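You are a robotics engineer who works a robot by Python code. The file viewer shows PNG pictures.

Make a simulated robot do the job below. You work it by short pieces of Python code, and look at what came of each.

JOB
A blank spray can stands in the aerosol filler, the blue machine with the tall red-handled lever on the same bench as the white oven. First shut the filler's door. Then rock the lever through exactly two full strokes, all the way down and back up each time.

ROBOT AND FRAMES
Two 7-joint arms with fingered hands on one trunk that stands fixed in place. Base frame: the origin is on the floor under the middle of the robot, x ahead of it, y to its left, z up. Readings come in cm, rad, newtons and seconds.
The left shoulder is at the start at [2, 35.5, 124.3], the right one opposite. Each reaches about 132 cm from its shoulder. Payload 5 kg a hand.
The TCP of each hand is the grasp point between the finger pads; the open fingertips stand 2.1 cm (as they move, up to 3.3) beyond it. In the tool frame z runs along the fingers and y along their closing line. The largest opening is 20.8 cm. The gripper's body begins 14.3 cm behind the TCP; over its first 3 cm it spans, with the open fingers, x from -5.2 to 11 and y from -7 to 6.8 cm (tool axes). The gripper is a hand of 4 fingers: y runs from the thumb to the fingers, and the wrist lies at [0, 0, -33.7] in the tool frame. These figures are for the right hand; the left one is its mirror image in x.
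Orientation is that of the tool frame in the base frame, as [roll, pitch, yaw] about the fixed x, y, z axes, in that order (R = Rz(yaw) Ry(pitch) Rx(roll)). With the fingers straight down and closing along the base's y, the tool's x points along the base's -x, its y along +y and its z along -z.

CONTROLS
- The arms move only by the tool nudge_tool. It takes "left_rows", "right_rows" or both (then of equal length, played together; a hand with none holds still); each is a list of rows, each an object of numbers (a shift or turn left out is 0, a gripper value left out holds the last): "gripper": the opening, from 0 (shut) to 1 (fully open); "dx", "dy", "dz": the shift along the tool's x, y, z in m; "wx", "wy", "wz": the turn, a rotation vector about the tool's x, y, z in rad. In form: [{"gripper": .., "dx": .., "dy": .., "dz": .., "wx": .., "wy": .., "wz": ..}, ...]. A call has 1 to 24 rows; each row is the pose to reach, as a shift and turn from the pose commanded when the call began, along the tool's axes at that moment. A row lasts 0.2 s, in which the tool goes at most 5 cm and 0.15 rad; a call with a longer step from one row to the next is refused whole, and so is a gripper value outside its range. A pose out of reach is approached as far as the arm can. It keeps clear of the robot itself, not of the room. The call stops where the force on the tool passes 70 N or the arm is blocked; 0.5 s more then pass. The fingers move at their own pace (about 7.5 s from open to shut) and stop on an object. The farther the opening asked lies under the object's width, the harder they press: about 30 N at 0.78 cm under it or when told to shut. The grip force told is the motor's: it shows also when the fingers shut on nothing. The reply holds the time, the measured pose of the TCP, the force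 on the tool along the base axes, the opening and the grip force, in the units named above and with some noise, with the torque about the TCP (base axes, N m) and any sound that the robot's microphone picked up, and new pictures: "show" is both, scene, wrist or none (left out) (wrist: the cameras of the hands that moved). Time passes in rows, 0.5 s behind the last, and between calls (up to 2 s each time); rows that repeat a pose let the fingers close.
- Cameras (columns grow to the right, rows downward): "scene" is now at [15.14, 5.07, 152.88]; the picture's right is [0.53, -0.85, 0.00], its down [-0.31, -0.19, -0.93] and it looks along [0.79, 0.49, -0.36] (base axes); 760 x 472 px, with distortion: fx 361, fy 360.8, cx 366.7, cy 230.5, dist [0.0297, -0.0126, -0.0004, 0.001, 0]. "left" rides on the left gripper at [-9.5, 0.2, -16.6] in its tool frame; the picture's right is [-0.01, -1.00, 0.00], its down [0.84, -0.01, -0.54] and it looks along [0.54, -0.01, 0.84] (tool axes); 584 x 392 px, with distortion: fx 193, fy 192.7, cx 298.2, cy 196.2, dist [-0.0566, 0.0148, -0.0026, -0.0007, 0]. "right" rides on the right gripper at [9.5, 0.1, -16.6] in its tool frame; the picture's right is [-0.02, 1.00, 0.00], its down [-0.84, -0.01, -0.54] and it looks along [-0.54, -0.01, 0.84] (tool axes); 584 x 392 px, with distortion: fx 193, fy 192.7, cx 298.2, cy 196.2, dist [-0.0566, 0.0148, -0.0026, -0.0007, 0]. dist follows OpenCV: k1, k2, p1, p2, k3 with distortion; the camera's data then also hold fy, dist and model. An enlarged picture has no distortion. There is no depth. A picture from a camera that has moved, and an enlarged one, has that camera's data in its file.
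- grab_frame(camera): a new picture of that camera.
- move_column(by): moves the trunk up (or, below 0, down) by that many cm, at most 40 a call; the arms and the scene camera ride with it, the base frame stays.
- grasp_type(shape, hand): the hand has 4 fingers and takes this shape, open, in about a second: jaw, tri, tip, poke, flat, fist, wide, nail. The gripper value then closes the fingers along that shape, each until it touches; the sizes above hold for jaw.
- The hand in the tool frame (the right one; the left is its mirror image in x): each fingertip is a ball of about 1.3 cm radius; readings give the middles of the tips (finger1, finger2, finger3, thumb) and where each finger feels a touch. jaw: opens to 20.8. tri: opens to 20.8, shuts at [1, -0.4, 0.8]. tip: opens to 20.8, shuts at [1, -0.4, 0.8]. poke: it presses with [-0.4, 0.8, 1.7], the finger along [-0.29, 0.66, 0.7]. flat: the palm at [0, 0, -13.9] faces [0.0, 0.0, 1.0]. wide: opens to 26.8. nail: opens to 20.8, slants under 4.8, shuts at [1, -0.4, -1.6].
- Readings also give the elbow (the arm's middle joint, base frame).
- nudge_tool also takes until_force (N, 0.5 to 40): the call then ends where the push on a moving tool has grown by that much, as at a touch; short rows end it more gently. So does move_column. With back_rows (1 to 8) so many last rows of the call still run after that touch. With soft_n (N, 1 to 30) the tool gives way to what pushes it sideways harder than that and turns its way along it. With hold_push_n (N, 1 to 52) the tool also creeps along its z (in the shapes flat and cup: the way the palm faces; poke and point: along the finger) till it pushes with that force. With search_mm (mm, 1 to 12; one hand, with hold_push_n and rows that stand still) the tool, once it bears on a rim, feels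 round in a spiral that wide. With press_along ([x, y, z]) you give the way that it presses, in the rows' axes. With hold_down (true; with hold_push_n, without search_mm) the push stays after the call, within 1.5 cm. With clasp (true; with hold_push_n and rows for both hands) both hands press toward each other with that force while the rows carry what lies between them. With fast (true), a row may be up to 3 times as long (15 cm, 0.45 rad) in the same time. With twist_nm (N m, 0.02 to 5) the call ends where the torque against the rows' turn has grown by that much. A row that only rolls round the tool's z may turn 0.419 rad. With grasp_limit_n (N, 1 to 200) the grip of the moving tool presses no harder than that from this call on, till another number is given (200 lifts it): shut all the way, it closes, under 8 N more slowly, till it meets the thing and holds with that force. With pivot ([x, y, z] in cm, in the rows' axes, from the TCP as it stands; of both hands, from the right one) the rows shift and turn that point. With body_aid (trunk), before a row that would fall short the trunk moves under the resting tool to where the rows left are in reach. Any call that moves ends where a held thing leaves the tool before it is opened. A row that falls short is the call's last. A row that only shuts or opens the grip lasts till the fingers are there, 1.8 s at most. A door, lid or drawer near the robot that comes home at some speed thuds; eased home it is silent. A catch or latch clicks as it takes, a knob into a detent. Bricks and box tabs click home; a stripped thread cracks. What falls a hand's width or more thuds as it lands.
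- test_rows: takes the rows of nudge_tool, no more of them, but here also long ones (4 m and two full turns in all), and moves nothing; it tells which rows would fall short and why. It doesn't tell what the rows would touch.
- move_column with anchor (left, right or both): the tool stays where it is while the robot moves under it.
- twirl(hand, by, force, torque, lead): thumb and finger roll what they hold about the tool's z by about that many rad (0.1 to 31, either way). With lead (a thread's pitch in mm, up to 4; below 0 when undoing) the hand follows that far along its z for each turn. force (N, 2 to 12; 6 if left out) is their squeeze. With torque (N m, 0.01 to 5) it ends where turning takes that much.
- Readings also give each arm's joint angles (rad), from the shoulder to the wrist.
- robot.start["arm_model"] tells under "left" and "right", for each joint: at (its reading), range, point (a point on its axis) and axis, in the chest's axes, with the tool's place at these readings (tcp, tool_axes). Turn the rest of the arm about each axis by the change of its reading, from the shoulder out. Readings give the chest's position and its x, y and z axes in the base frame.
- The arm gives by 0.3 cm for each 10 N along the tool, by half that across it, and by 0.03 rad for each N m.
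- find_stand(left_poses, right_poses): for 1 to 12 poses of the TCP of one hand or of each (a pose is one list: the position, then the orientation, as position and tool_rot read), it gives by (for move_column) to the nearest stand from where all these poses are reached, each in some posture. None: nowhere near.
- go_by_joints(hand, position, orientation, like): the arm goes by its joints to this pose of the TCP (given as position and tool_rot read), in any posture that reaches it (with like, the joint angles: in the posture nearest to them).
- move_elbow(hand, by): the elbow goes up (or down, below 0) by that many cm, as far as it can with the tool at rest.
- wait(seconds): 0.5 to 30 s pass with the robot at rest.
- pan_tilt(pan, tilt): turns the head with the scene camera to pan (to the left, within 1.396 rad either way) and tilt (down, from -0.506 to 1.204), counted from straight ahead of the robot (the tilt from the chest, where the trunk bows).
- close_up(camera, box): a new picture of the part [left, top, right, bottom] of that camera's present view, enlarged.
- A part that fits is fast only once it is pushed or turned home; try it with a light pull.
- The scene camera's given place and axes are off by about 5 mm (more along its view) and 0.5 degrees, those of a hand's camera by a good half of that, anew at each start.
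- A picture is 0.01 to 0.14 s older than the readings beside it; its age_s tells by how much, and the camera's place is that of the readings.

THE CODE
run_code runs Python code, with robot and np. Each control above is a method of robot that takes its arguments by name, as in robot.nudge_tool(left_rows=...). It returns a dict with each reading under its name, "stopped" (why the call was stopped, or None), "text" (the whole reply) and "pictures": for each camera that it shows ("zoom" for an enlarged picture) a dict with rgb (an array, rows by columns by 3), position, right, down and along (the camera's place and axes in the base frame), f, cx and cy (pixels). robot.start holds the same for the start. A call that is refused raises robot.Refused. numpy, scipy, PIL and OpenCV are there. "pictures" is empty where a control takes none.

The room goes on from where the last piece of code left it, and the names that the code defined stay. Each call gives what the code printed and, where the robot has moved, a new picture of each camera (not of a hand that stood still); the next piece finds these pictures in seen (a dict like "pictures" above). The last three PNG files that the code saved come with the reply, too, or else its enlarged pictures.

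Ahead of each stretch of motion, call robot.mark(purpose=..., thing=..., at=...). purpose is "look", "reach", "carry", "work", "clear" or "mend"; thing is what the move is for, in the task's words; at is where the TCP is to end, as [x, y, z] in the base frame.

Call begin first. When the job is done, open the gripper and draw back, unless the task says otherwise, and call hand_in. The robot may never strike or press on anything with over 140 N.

Request:
begin()

```text
The code runs in /workdir/runs/start0.
time_s: 0.0
left_position: [47.74, 47.65, 156.0]
left_tool_rot: [-3.141, -0.001, -2.695]
left_contact_force: [0.6, -0.4, -0.8]
left_torque: [-0.03, 0.0, -0.03]
left_opening: 20.78
left_gripper_force: 0.1
left_shape: jaw
left_fingertips: [[-2.85, 11.71, 0.81], [2.91, 11.65, 0.81], [2.89, -11.74, 0.8], [-2.9, -11.67, 0.74]]
left_joint angles: [-0.079, 2.56, 0.595, 1.368, -0.574, 1.99, -0.735]
left_elbow: [8.44, 61.72, 167.56]
right_position: [46.69, 0.01, 155.97]
right_tool_rot: [3.141, 0.001, -2.696]
right_contact_force: [0.5, 0.5, 0.6]
right_torque: [0.01, 0.03, 0.01]
right_opening: 20.79
right_gripper_force: 0.1
right_shape: jaw
right_fingertips: [[2.9, 11.53, 0.88], [-2.97, 11.55, 0.9], [-2.84, -11.59, 0.89], [2.88, -11.65, 0.76]]
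right_joint angles: [2.562, 0.119, -1.611, 1.129, -0.653, 2.011, 2.335]
right_elbow: [30.15, -38.01, 167.05]
trunk travel left (down, up): [-62.1, 0.0]
chest position: [-0.03, 0.04, 124.37]
chest axes: [[1.0, 0.0, 0.0008], [0.0, 1.0, 0.0], [-0.0008, 0.0, 1.0]]
head pan, tilt: [0.555, 0.372]
at 0 s; pictures: scene, right, left
```

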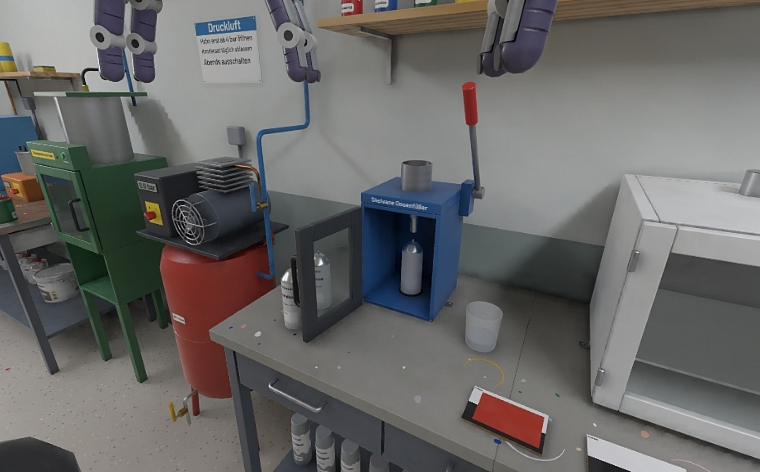

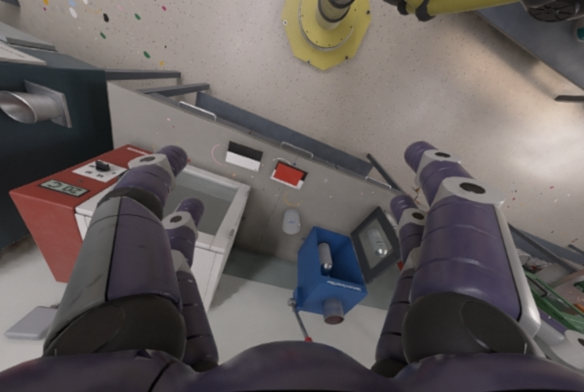

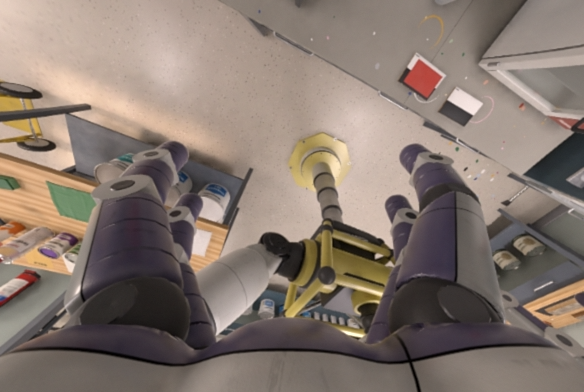

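```python
import json
s=robot.start
print(s.keys())
for k,v in s['pictures'].items():
    print(k,{a:b for a,b in v.items() if a!='rgb'})
print(json.dumps(s['arm_model']))
z1=robot.close_up(camera='scene',box=[270,150,510,350])
print(z1['text'])
z2=robot.close_up(camera='scene',box=[400,70,540,230])
z3=robot.close_up(camera='right',box=[270,190,410,350])
for z in (z1,z2,z3):
    print({a:(b if a!='rgb' else b.shape) for a,b in z['pictures']['zoom'].items()})
```

```text
dict_keys(['stopped', 'text', 'time_s', 'left_position', 'left_tool_rot', 'left_contact_force', 'left_torque', 'left_opening', 'left_gripper_force', 'left_shape', 'left_fingertips', 'left_joint angles', 'left_elbow', 'right_position', 'right_tool_rot', 'right_contact_force', 'right_torque', 'right_opening', 'right_gripper_force', 'right_shape', 'right_fingertips', 'right_joint angles', 'right_elbow', 'trunk travel left (down, up)', 'chest position', 'chest axes', 'head pan, tilt', 'pictures', 'arm_model'])
scene {'position': array([ 15.14,   5.07, 152.88]), 'right': array([ 0.5264, -0.8502,  0.    ]), 'down': array([-0.3092, -0.1914, -0.9315]), 'along': array([ 0.792 ,  0.4903, -0.3637]), 'f': 361.0, 'cx': 366.7, 'cy': 230.5, 'fy': 360.8, 'dist': array([ 0.0297, -0.0126, -0.0004,  0.001 ,  0.    ]), 'model': 'radial', 'age_s': 0.013}
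right {'position': array([ 37.99,  -3.91, 172.62]), 'right': array([-4.173e-01,  9.088e-01,  3.000e-04]), 'down': array([0.7658, 0.3514, 0.5386]), 'along': array([ 0.4893,  0.225 , -0.8426]), 'f': 193.0, 'cx': 298.2, 'cy': 196.2, 'fy': 192.7, 'dist': array([-0.0566,  0.0148, -0.0026, -0.0007,  0.    ]), 'model': 'radial', 'age_s': 0.025}
left {'position': array([ 56.18,  51.89, 172.67]), 'right': array([ 0.4424, -0.8968,  0.0011]), 'down': array([-0.7557, -0.3721,  0.539 ]), 'along': array([-0.483 , -0.2393, -0.8424]), 'f': 193.0, 'cx': 298.2, 'cy': 196.2, 'fy': 192.7, 'dist': array([-0.0566,  0.0148, -0.0026, -0.0007,  0.    ]), 'model': 'radial', 'age_s': 0.019}
{"left": {"at": [-0.07802, 2.56005, 0.59603, 1.36764, -0.57386, 1.98933, -0.73391], "range": [[-1.15192, 2.96706], [-0.40143, 2.56563], [-2.56563, 2.56563], [0.03491, 2.51327], [-2.86234, 2.86234], [-2.00713, 2.00713], [-3.00197, 3.00197]], "point": [[2.0, 26.86, 0.0], [2.0, 35.53, 0.0], [3.0, 43.93, 12.74], [8.48, 61.78, 43.35], [20.79, 58.89, 52.32], [47.81, 47.74, 65.31], [47.81, 47.74, 59.81]], "axis": [[0.0, -1.0, 0.0], [0.997, 0.0, -0.0779], [-0.0651, -0.5494, -0.833], [0.5242, 0.6915, -0.497], [-0.8448, 0.3485, -0.4061], [0.3819, 0.9242, -0.0012], [0.0008, 0.0009, 1.0]], "slides": [false, false, false, false, false, false, false], "tcp": [47.79, 47.71, 31.59], "tool_axes": [[-0.9026, -0.4305, 0.0011], [-0.4305, 0.9026, -0.0005], [-0.0008, -0.0009, -1.0]]}, "right": {"at": [2.56267, 0.11868, -1.61059, 1.1294, -0.6531, 2.00992, 2.3356], "range": [[-1.15192, 2.96706], [-0.40143, 2.56563], [-2.56563, 2.56563], [0.03491, 2.51327], [-2.86234, 2.86234], [-2.00713, 2.00713], [-3.00197, 3.00197]], "point": [[2.0, -26.86, 0.0], [2.0, -35.53, 0.0], [10.31, -37.34, 12.71], [30.05, -37.88, 42.64], [36.55, -27.11, 51.71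], [46.81, -0.03, 65.3], [46.81, -0.03, 59.8]], "axis": [[0.0, -1.0, 0.0], [0.837, 0.0, -0.5472], [0.5433, -0.1185, 0.8311], [-0.8338, 0.0395, 0.5507], [0.3207, 0.8465, 0.425], [-0.9353, 0.3539, 0.0009], [-0.0009, 0.0001, -1.0]], "slides": [false, false, false, false, false, false, false], "tcp": [46.78, -0.03, 31.59], "tool_axes": [[-0.9029, -0.4298, 0.0008], [-0.4298, 0.9029, 0.0005], [-0.0009, 0.0001, -1.0]]}}
2.37 times; it has an f, cx and cy of its own
{'position': array([ 15.14,   5.07, 152.88]), 'right': array([ 0.5264, -0.8502,  0.    ]), 'down': array([-0.3092, -0.1914, -0.9315]), 'along': array([ 0.792 ,  0.4903, -0.3637]), 'f': 854.4, 'cx': 325.5, 'cy': 190.2, 'age_s': 0.013, 'rgb': (473, 760, 3)}
{'position': array([ 15.14,   5.07, 152.88]), 'right': array([ 0.5264, -0.8502,  0.    ]), 'down': array([-0.3092, -0.1914, -0.9315]), 'along': array([ 0.792 ,  0.4903, -0.3637]), 'f': 1072.1, 'cx': 75.4, 'cy': 473.9, 'age_s': 0.013, 'rgb': (473, 760, 3)}
{'position': array([ 37.99,  -3.91, 172.62]), 'right': array([-4.173e-01,  9.088e-01,  3.000e-04]), 'down': array([0.7658, 0.3514, 0.5386]), 'along': array([ 0.4893,  0.225 , -0.8426]), 'f': 447.9, 'cx': 189.1, 'cy': 14.3, 'age_s': 0.025, 'rgb': (391, 584, 3)}
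at 0 s; pictures: 002_zoom.png, 003_zoom.png, 004_zoom.png
```

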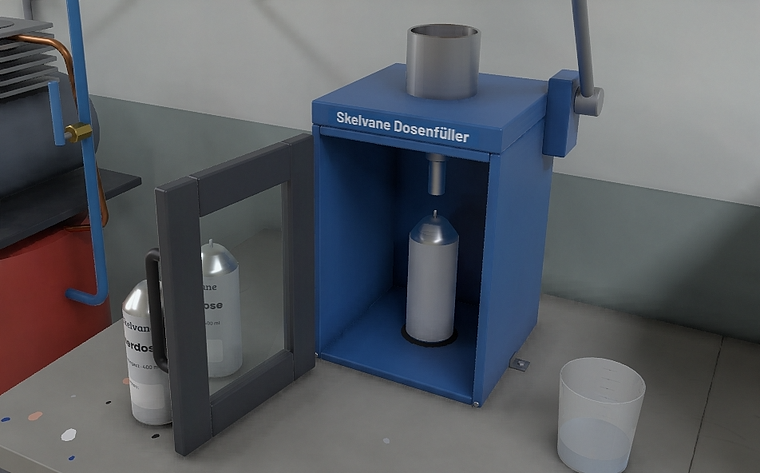

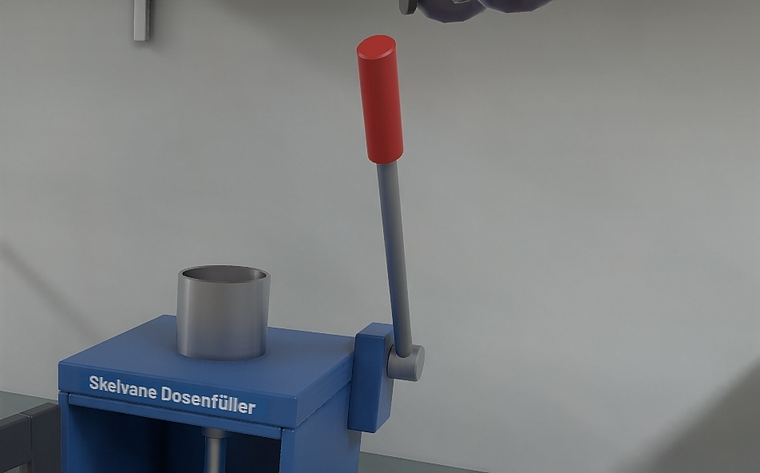

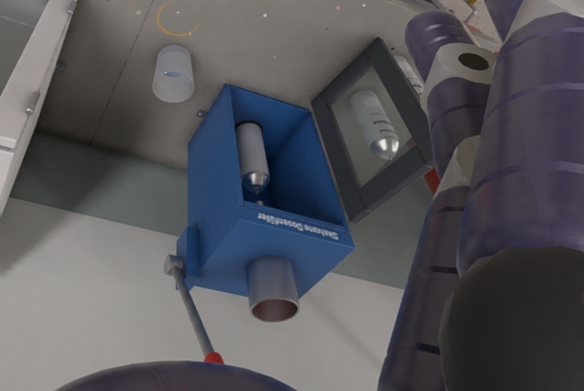

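```python
from PIL import Image, ImageDraw
import cv2
from scipy.spatial.transform import Rotation as Rot
def ray(p,u,v):
    if 'dist' in p and p.get('dist') is not None:
        K=np.array([[p['f'],0,p['cx']],[0,p.get('fy',p['f']),p['cy']],[0,0,1]])
        x,y=cv2.undistortPointsIter(np.array([[[u,v]]],float),K,np.array(p['dist']),None,None,(3,50,1e-9))[0,0]
    else:
        x,y=(u-p['cx'])/p['f'],(v-p['cy'])/p['f']
    d=x*np.array(p['right'])+y*np.array(p['down'])+np.array(p['along'])
    return np.array(p['position'],float),d/np.linalg.norm(d)
def proj(p,X):
    X=np.atleast_2d(np.array(X,float))-p['position']
    c=np.stack([X@p['right'],X@p['down'],X@p['along']],1)
    K=np.array([[p['f'],0,p['cx']],[0,p.get('fy',p['f']),p['cy']],[0,0,1]])
    d=np.array(p['dist']) if 'dist' in p else np.zeros(5)
    return cv2.projectPoints(c,np.zeros(3),np.zeros(3),K,d)[0][:,0]
def tri(*rs):
    A=np.zeros((3,3));b=np.zeros(3)
    for o,d in rs:
        M=np.eye(3)-np.outer(d,d);A+=M;b+=M@o
    X=np.linalg.solve(A,b)
    return X.round(2),[round(float(np.linalg.norm(np.cross(X-o,d))),2) for o,d in rs]
def atz(r,z):
    o,d=r;return (o+d*(z-o[2])/d[2]).round(2)
def zoom(cam,box,name=None,sc=2):
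    p=robot.close_up(camera=cam,box=box)['pictures']['zoom']
    if name:
        im=Image.fromarray(p['rgb']);im=im.resize((im.width*sc,im.height*sc),Image.BICUBIC);im.save(name)
        q=dict(p);q['f']=p['f']*sc;q['cx']=(p['cx']+.5)*sc-.5;q['cy']=(p['cy']+.5)*sc-.5;q['rgb']=np.array(im)
        return q
    return p
A=zoom('scene',[275,180,495,350],'a.png')
B=zoom('right',[275,200,405,345],'b.png',3)
```

```text
at 0 s; pictures: a.png, b.png
```

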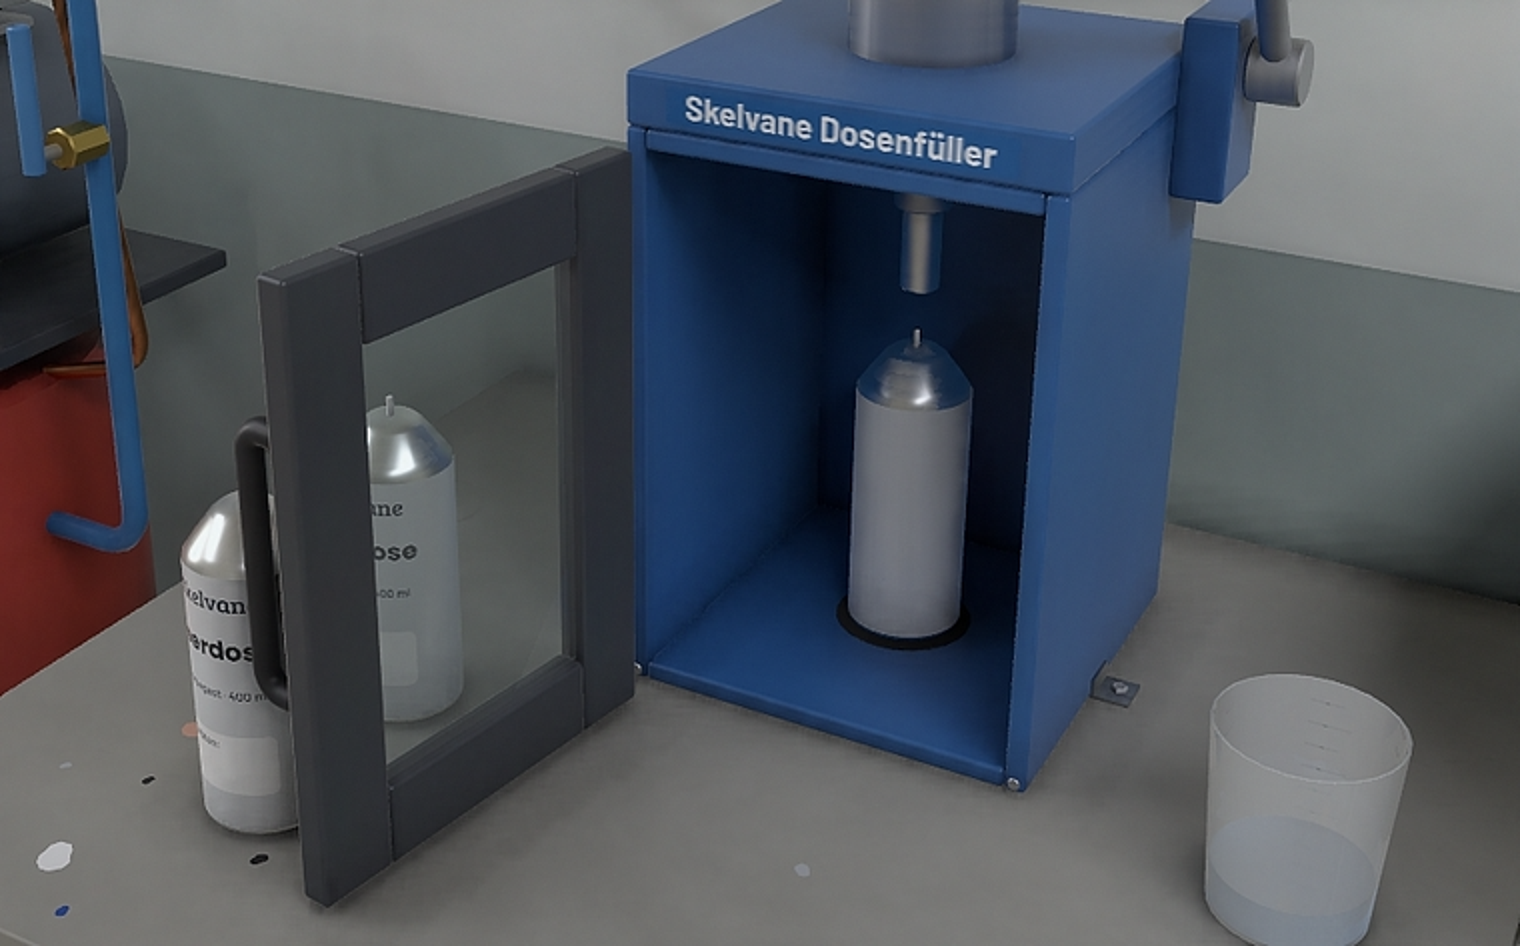

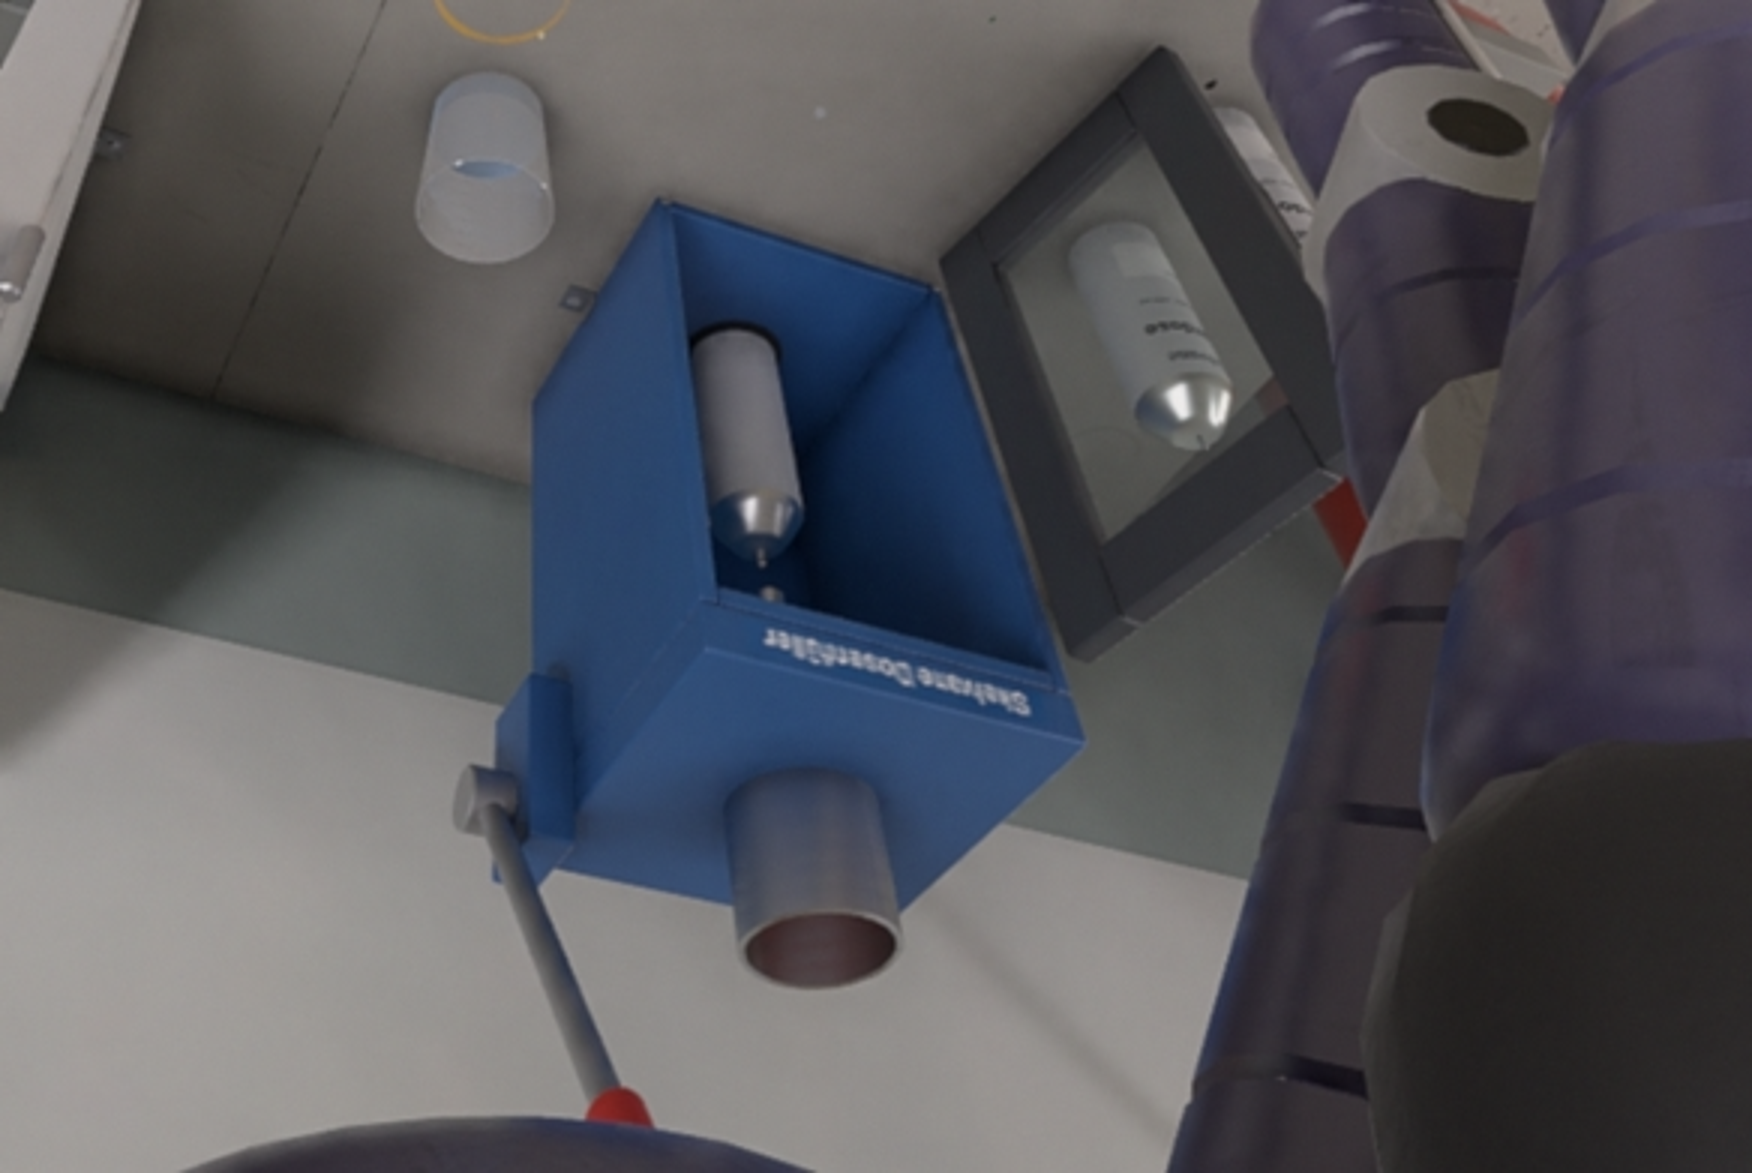

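```python
pairs={'top_FL':((629,72),(1084,742)),'top_FR':((1073,137),(708,646)),'bot_FR':((1026,792),(660,198)),'bot_BR':((1157,597),(533,402)),
'screwR':((1013,784),(667,205)),'screwL':((638,668),(936,291)),'tab':((1119,688),(574,298)),'spot':((802,870),(819,112)),'black':((259,859),(1211,84)),
'door_bot_free_in':((328,908),(1162,45)),'door_bot_hinge_in':((634,695),(941,262)),'door_top_hinge_in':((630,152),(1070,652)),'door_top_seam_in':((358,254),(1323,468)),'door_top_seam2_in':((577,172),(1121,616)),
'can_tip':((917,329),(762,566)),'can2_tip':((390,397),(1204,449)),'hub_end':((1305,73),(464,799)),'win_tl':((365,343),(1289,405)),'win_tr':((577,256),(1101,546)),'win_br':((581,663),(995,266)),'win_bl':((389,791),(1137,127)),
'blk_bot_FR':((1222,203),(530,674)),'blk_top_FR':((1233,22),(530,836))}
P={}
for k,(a,b) in pairs.items():
    X,e=tri(ray(A,*a),ray(B,*b));P[k]=X;print(k,X,e)
C=zoom('scene',[420,75,530,225],'c.png')
D=zoom('scene',[200,220,380,380],'d.png')
E=zoom('left',[200,0,540,200],'e.png',3)
```

```text
top_FL [100.43  59.53 124.89] [0.24, 0.24]
top_FR [101.06  35.45 125.09] [0.32, 0.32]
bot_FR [100.85  35.19  89.21] [0.27, 0.27]
bot_BR [126.24  36.52  87.9 ] [0.36, 0.36]
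screwR [101.4   36.11  89.02] [0.3, 0.3]
screwL [100.49  59.15  89.04] [0.27, 0.27]
tab [112.92  34.15  89.14] [0.57, 0.57]
spot [89.11 42.11 88.99] [0.44, 0.44]
black [75.15 65.44 89.45] [0.3, 0.3]
door_bot_free_in [73.63 59.72 89.97] [0.21, 0.21]
door_bot_hinge_in [97.42 57.49 89.46] [0.25, 0.25]
door_top_hinge_in [ 97.22  57.42 121.75] [0.25, 0.25]
door_top_seam_in [ 78.24  59.5  121.92] [0.17, 0.17]
door_top_seam2_in [ 93.16  57.97 121.75] [0.22, 0.22]
can_tip [113.72  48.38 108.11] [0.33, 0.33]
can2_tip [ 91.48  69.21 107.49] [0.26, 0.26]
hub_end [122.96  30.49 123.72] [0.38, 0.38]
win_tl [ 78.24  59.45 117.75] [0.11, 0.11]
win_tr [ 92.56  57.69 117.62] [0.16, 0.16]
win_br [93.13 58.17 93.64] [0.23, 0.23]
win_bl [78.13 59.36 94.01] [0.24, 0.24]
blk_bot_FR [119.4   33.24 116.86] [0.35, 0.35]
blk_top_FR [120.08  33.74 126.64] [0.5, 0.5]
at 0 s; pictures: c.png, d.png, e.png
```

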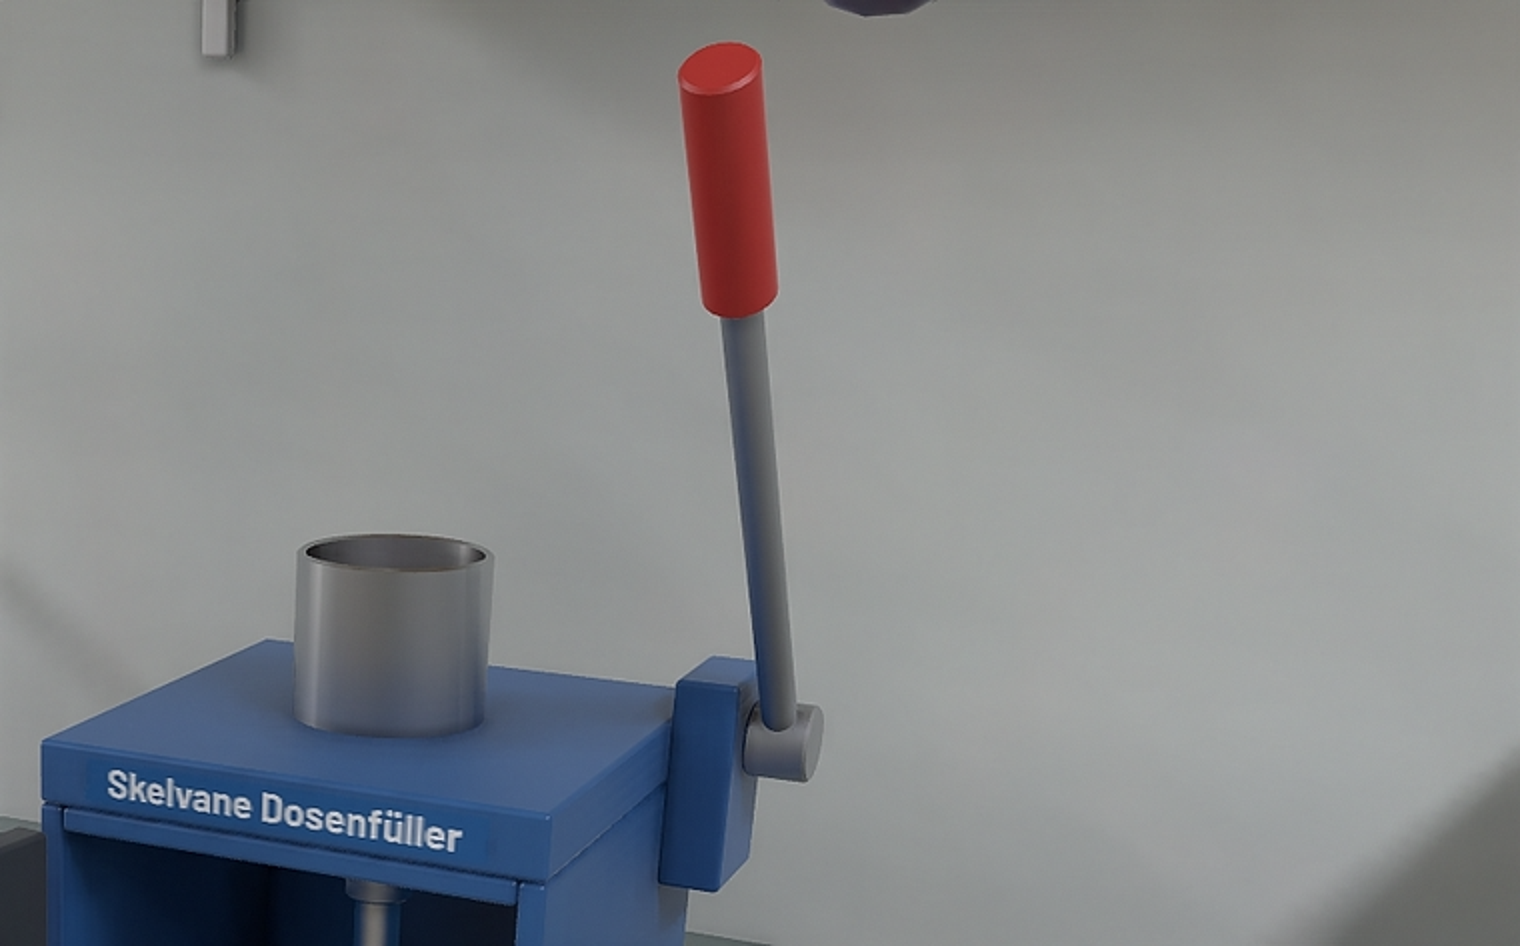

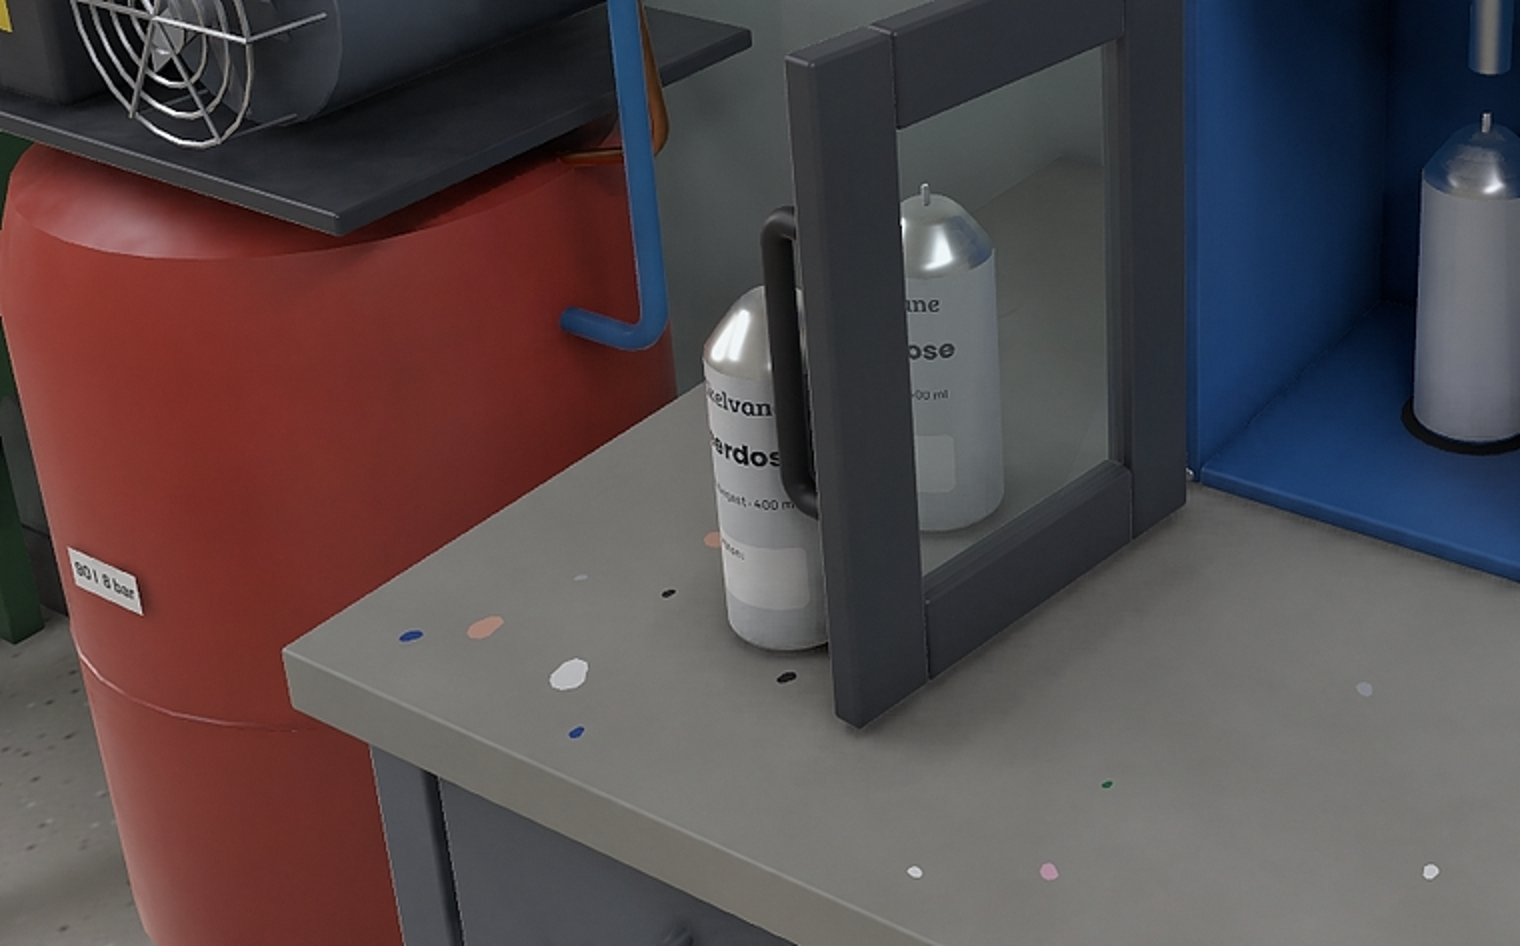

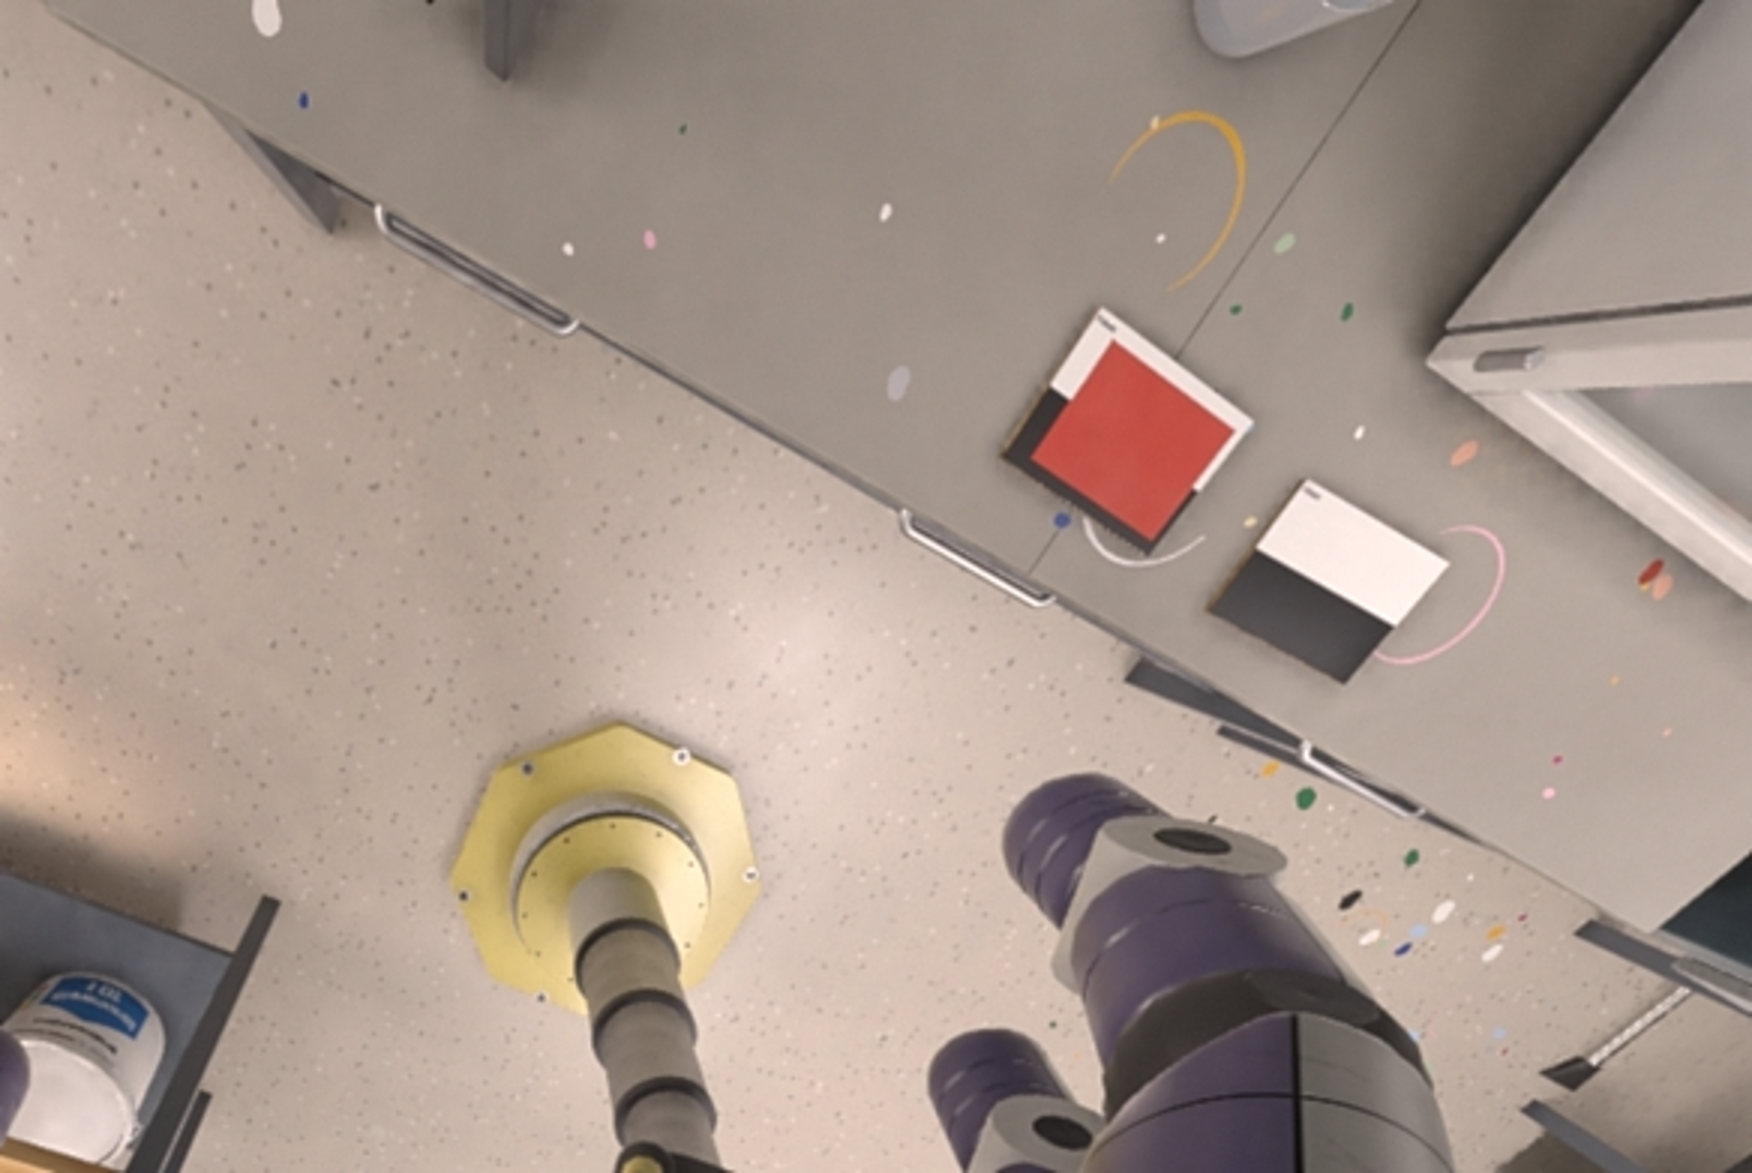

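```python
F=zoom('scene',[300,310,580,472],'f.png')
G=zoom('right',[215,130,385,230],'g.png',3)
```

```text
at 0 s; pictures: f.png, g.png
```

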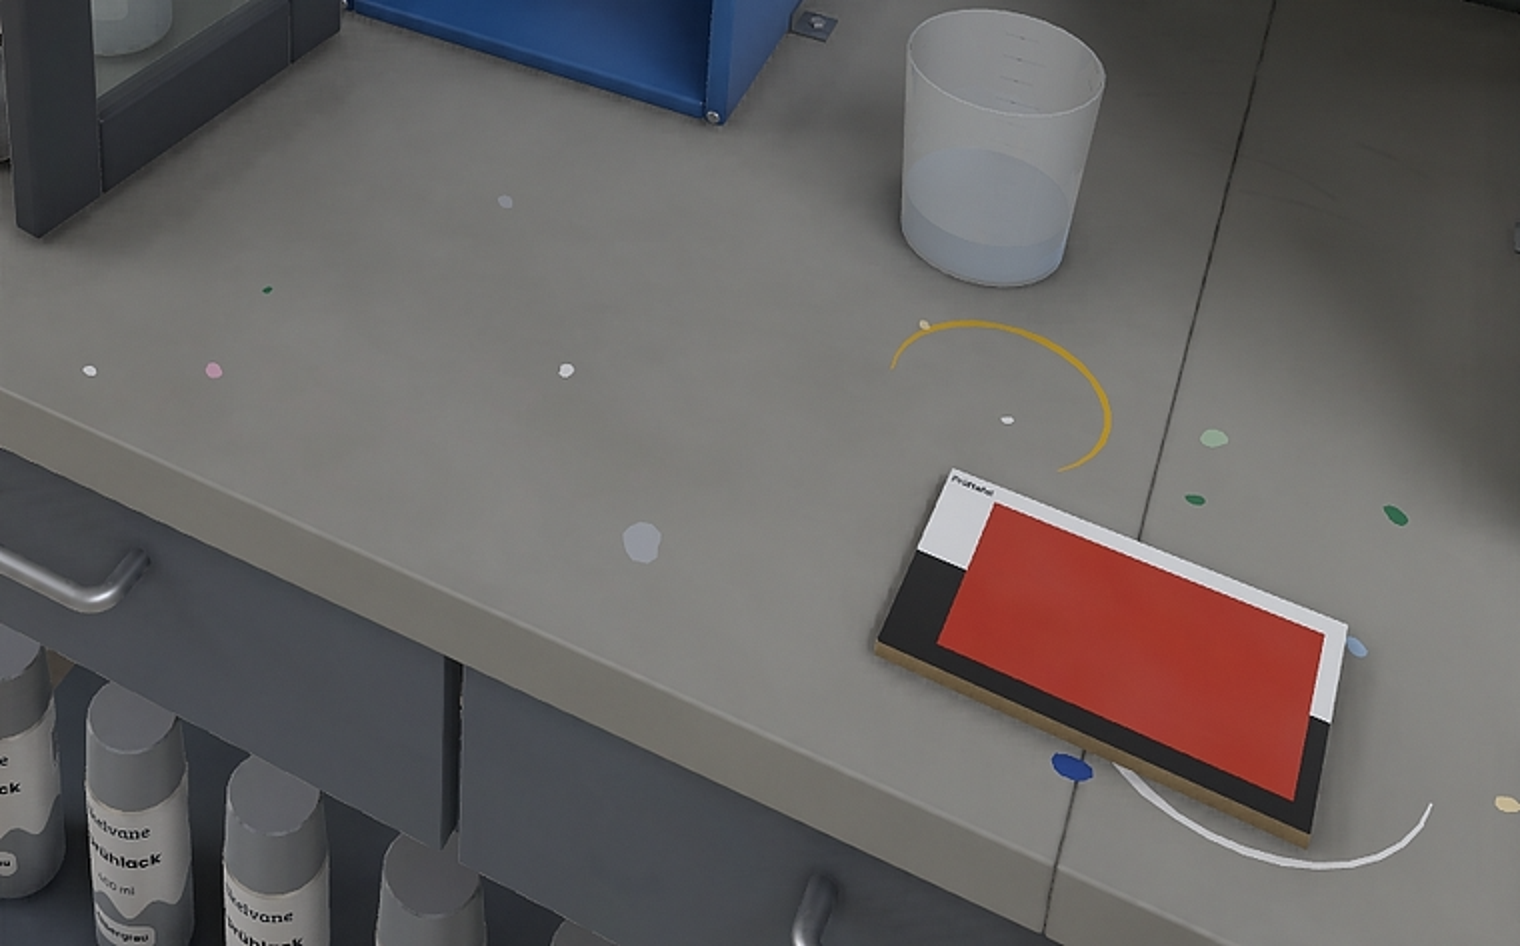

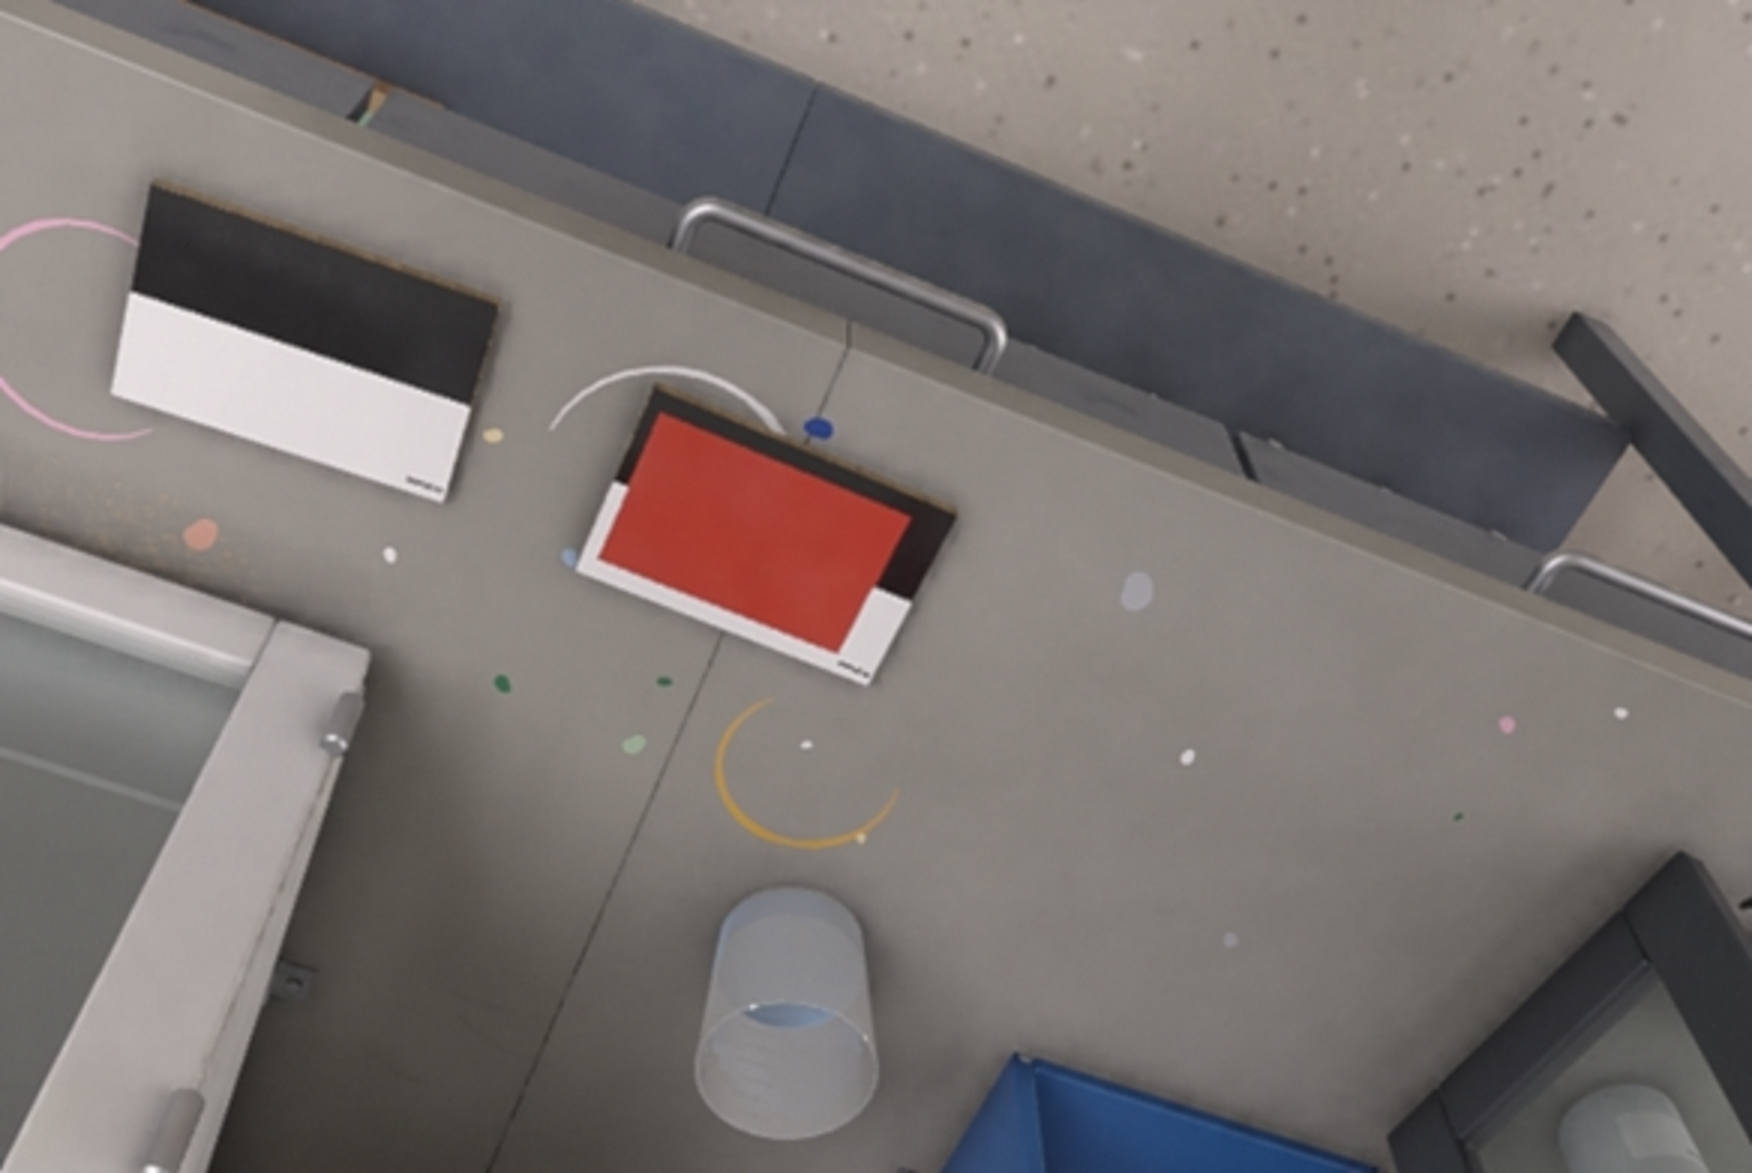

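```python
from scipy.optimize import least_squares
obs={}
def add(n,*items): obs.setdefault(n,[]).extend(items)
IM={'A':(A,'scene'),'B':(B,'right'),'C':(C,'scene'),'D':(D,'scene'),'E':(E,'left'),'F':(F,'scene'),'G':(G,'right')}
add('t_w1',('F',90,371),('G',1621,713),('E',568,248))
add('t_pink',('F',214,370),('G',1507,724),('E',650,239))
add('t_g1',('F',267,290),('G',1458,817),('E',683,129))
add('t_w2',('F',566,370),('G',1187,757),('E',885,212))
add('t_grey',('F',642,542),('G',1137,591),('E',898,383))
add('t_spot',('F',505,201),('G',1230,940))
add('t_cream',('F',924,325),('G',861,837),('E',1155,122))
add('t_w3',('F',1007,420),('G',806,745),('E',1160,238))
add('t_lg',('F',1214,438),('G',634,744),('E',1284,243))
add('t_g2',('F',1195,500),('G',664,681),('E',1236,310))
add('t_g3',('F',1396,515),('G',503,684),('E',1347,312))
add('t_blue',('F',1072,767),('G',818,428),('E',1062,520))
add('t_cr2',('F',1507,804),('G',493,435),('E',1250,521))
add('t_blue2',('D',576,732),('E',304,100))
add('t_bigw',('D',569,674),('E',266,16))
add('t_black',('D',786,677),('B',1211,84))
for k,(a,b) in pairs.items():
    if k in('spot','black','bot_BR','blk_top_FR'):continue
    add(k,('A',*a),('B',*b))
names=list(obs)
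def corr(p,c):
    # c: 3 shift (camera axes), 3 rot (camera axes)
    Rm=np.stack([p['right'],p['down'],p['along']],1)
    U,_,Vt=np.linalg.svd(Rm);Rm=U@Vt
    R2=Rm@Rot.from_rotvec(c[3:]).as_matrix()
    q=dict(p);q['position']=p['position']+Rm@c[:3];q['right'],q['down'],q['along']=R2.T
    return q
def pj(p,X):
    X=X-p['position'];z=X@p['along']
    return np.array([p['f']*(X@p['right'])/z+p['cx'],p['f']*(X@p['down'])/z+p['cy']])
cams=['scene','right','left']
sig={'scene':np.array([.4,.4,.7,.007,.007,.007]),'right':np.array([.25,.25,.35,.004,.004,.004]),'left':np.array([.25,.25,.35,.004,.004,.004])}
def solve():
    names=list(obs)
    X0=np.array([tri(*[ray(IM[i][0],u,v) for i,u,v in obs[n]])[0] for n in names])
    def res(x):
        cc={c:x[6*i:6*i+6] for i,c in enumerate(cams)};zt=x[18];X=x[19:].reshape(-1,3)
        Q={k:corr(p,cc[c]) for k,(p,c) in IM.items()}
        r=[]
        for n,Xi in zip(names,X):
            for i,u,v in obs[n]:
                s_=(0.0006 if n.startswith('t_') else 0.0012)*Q[i]['f']
                r+=list((pj(Q[i],Xi)-[u,v])/s_)
            if n.startswith('t_'): r.append((Xi[2]-zt)/.02)
        for c in cams:r+=list(cc[c]/sig[c])
        return np.array(r)
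    o=least_squares(res,np.r_[np.zeros(18),89,X0.ravel()],x_scale='jac')
    x=o.x;cov=np.linalg.inv(o.jac.T@o.jac);sd=np.sqrt(np.diag(cov))
    return {c:x[6*i:6*i+6] for i,c in enumerate(cams)},x[18],dict(zip(names,x[19:].reshape(-1,3))),dict(zip(names,sd[19:].reshape(-1,3))),np.sqrt(np.mean(o.fun**2))
CC,zt,PX,SD,rms=solve()
np.set_printoptions(precision=3,suppress=True,linewidth=160)
print(CC,zt,rms)
for n in PX:print(n,PX[n].round(2),SD[n].round(2))
Q={k:corr(p,CC[c]) for k,(p,c) in IM.items()}
print('edge',[atz(ray(Q[i],u,v),zt) for i,u,v in [('D',284,650),('F',0,388),('F',1058,866),('G',0,14),('G',849,346),('G',1750,706)]])
print('seam',[atz(ray(Q[i],u,v),zt) for i,u,v in [('F',1273,5),('F',1141,536),('F',1059,862),('G',490,1168)]])
```

```text
{'scene': array([ 0.076,  0.237, -1.016,  0.001,  0.003,  0.002]), 'right': array([0.156, 0.034, 0.268, 0.002, 0.002, 0.001]), 'left': array([ 0.109,  0.036, -0.271, -0.002,  0.004,  0.001])} 89.53381645407183 0.4397907118643585
t_w1 [68.01 52.03 89.53] [0.33 0.32 0.59]
t_pink [70.91 47.26 89.53] [0.34 0.3  0.59]
t_g1 [76.59 48.21 89.53] [0.37 0.31 0.59]
t_w2 [79.18 33.78 89.53] [0.38 0.26 0.59]
t_grey [72.02 26.87 89.53] [0.34 0.24 0.59]
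t_spot [88.35 41.67 89.53] [0.44 0.3  0.59]
t_cream [90.51 20.92 89.53] [0.45 0.26 0.59]
t_w3 [86.46 16.07 89.53] [0.42 0.26 0.59]
t_lg [90.04  8.23 89.53] [0.44 0.29 0.59]
t_g2 [86.    8.23 89.54] [0.42 0.28 0.59]
t_g3 [89.42  1.09 89.54] [0.44 0.31 0.59]
t_blue [70.74  9.67 89.53] [0.33 0.26 0.59]
t_cr2 [77.21 -3.6  89.53] [0.37 0.32 0.59]
t_blue2 [66.93 70.73 89.53] [0.34 0.44 0.59]
t_bigw [69.49 74.1  89.54] [0.35 0.46 0.59]
t_black [74.86 65.26 89.53] [0.38 0.4  0.59]
top_FL [ 99.2   58.44 125.45] [0.61 0.48 0.45]
top_FR [ 99.63  34.61 125.71] [0.59 0.32 0.43]
bot_FR [99.94 34.68 89.77] [0.68 0.37 0.75]
screwR [100.48  35.59  89.59] [0.68 0.38 0.75]
screwL [99.64 58.49 89.63] [0.71 0.55 0.78]
tab [111.62  33.53  89.95] [0.81 0.39 0.78]
door_bot_free_in [73.42 59.64 89.91] [0.46 0.49 0.72]
door_bot_hinge_in [96.66 56.9  89.98] [0.67 0.52 0.77]
door_top_hinge_in [ 96.15  56.47 122.28] [0.59 0.46 0.47]
door_top_seam_in [ 77.8   59.03 122.17] [0.43 0.44 0.44]
door_top_seam2_in [ 92.25  57.12 122.22] [0.55 0.46 0.46]
can_tip [112.14  47.39 108.94] [0.78 0.46 0.61]
can2_tip [ 90.81  68.52 107.92] [0.58 0.57 0.59]
hub_end [120.47  29.48 124.61] [0.83 0.35 0.48]
win_tl [ 77.82  59.04 117.98] [0.44 0.45 0.47]
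win_tr [ 91.72  56.93 118.09] [0.55 0.46 0.49]
win_br [92.47 57.64 94.07] [0.62 0.51 0.71]
win_bl [77.84 59.16 94.08] [0.48 0.49 0.68]
blk_bot_FR [117.3   32.3  117.75] [0.8  0.36 0.53]
edge [array([63.81, 87.26, 89.53]), array([65.03, 54.73, 89.53]), array([66.7 ,  9.18, 89.53]), array([ 68.13, -27.66,  89.53]), array([66.62,  9.33, 89.53]), array([65.01, 57.59, 89.53])]
seam [array([128.28,  11.51,  89.53]), array([82.87,  9.77, 89.53]), array([66.86,  9.19, 89.53]), array([120.58,  11.14,  89.53])]
at 0 s; pictures: none, as the robot has not moved
```

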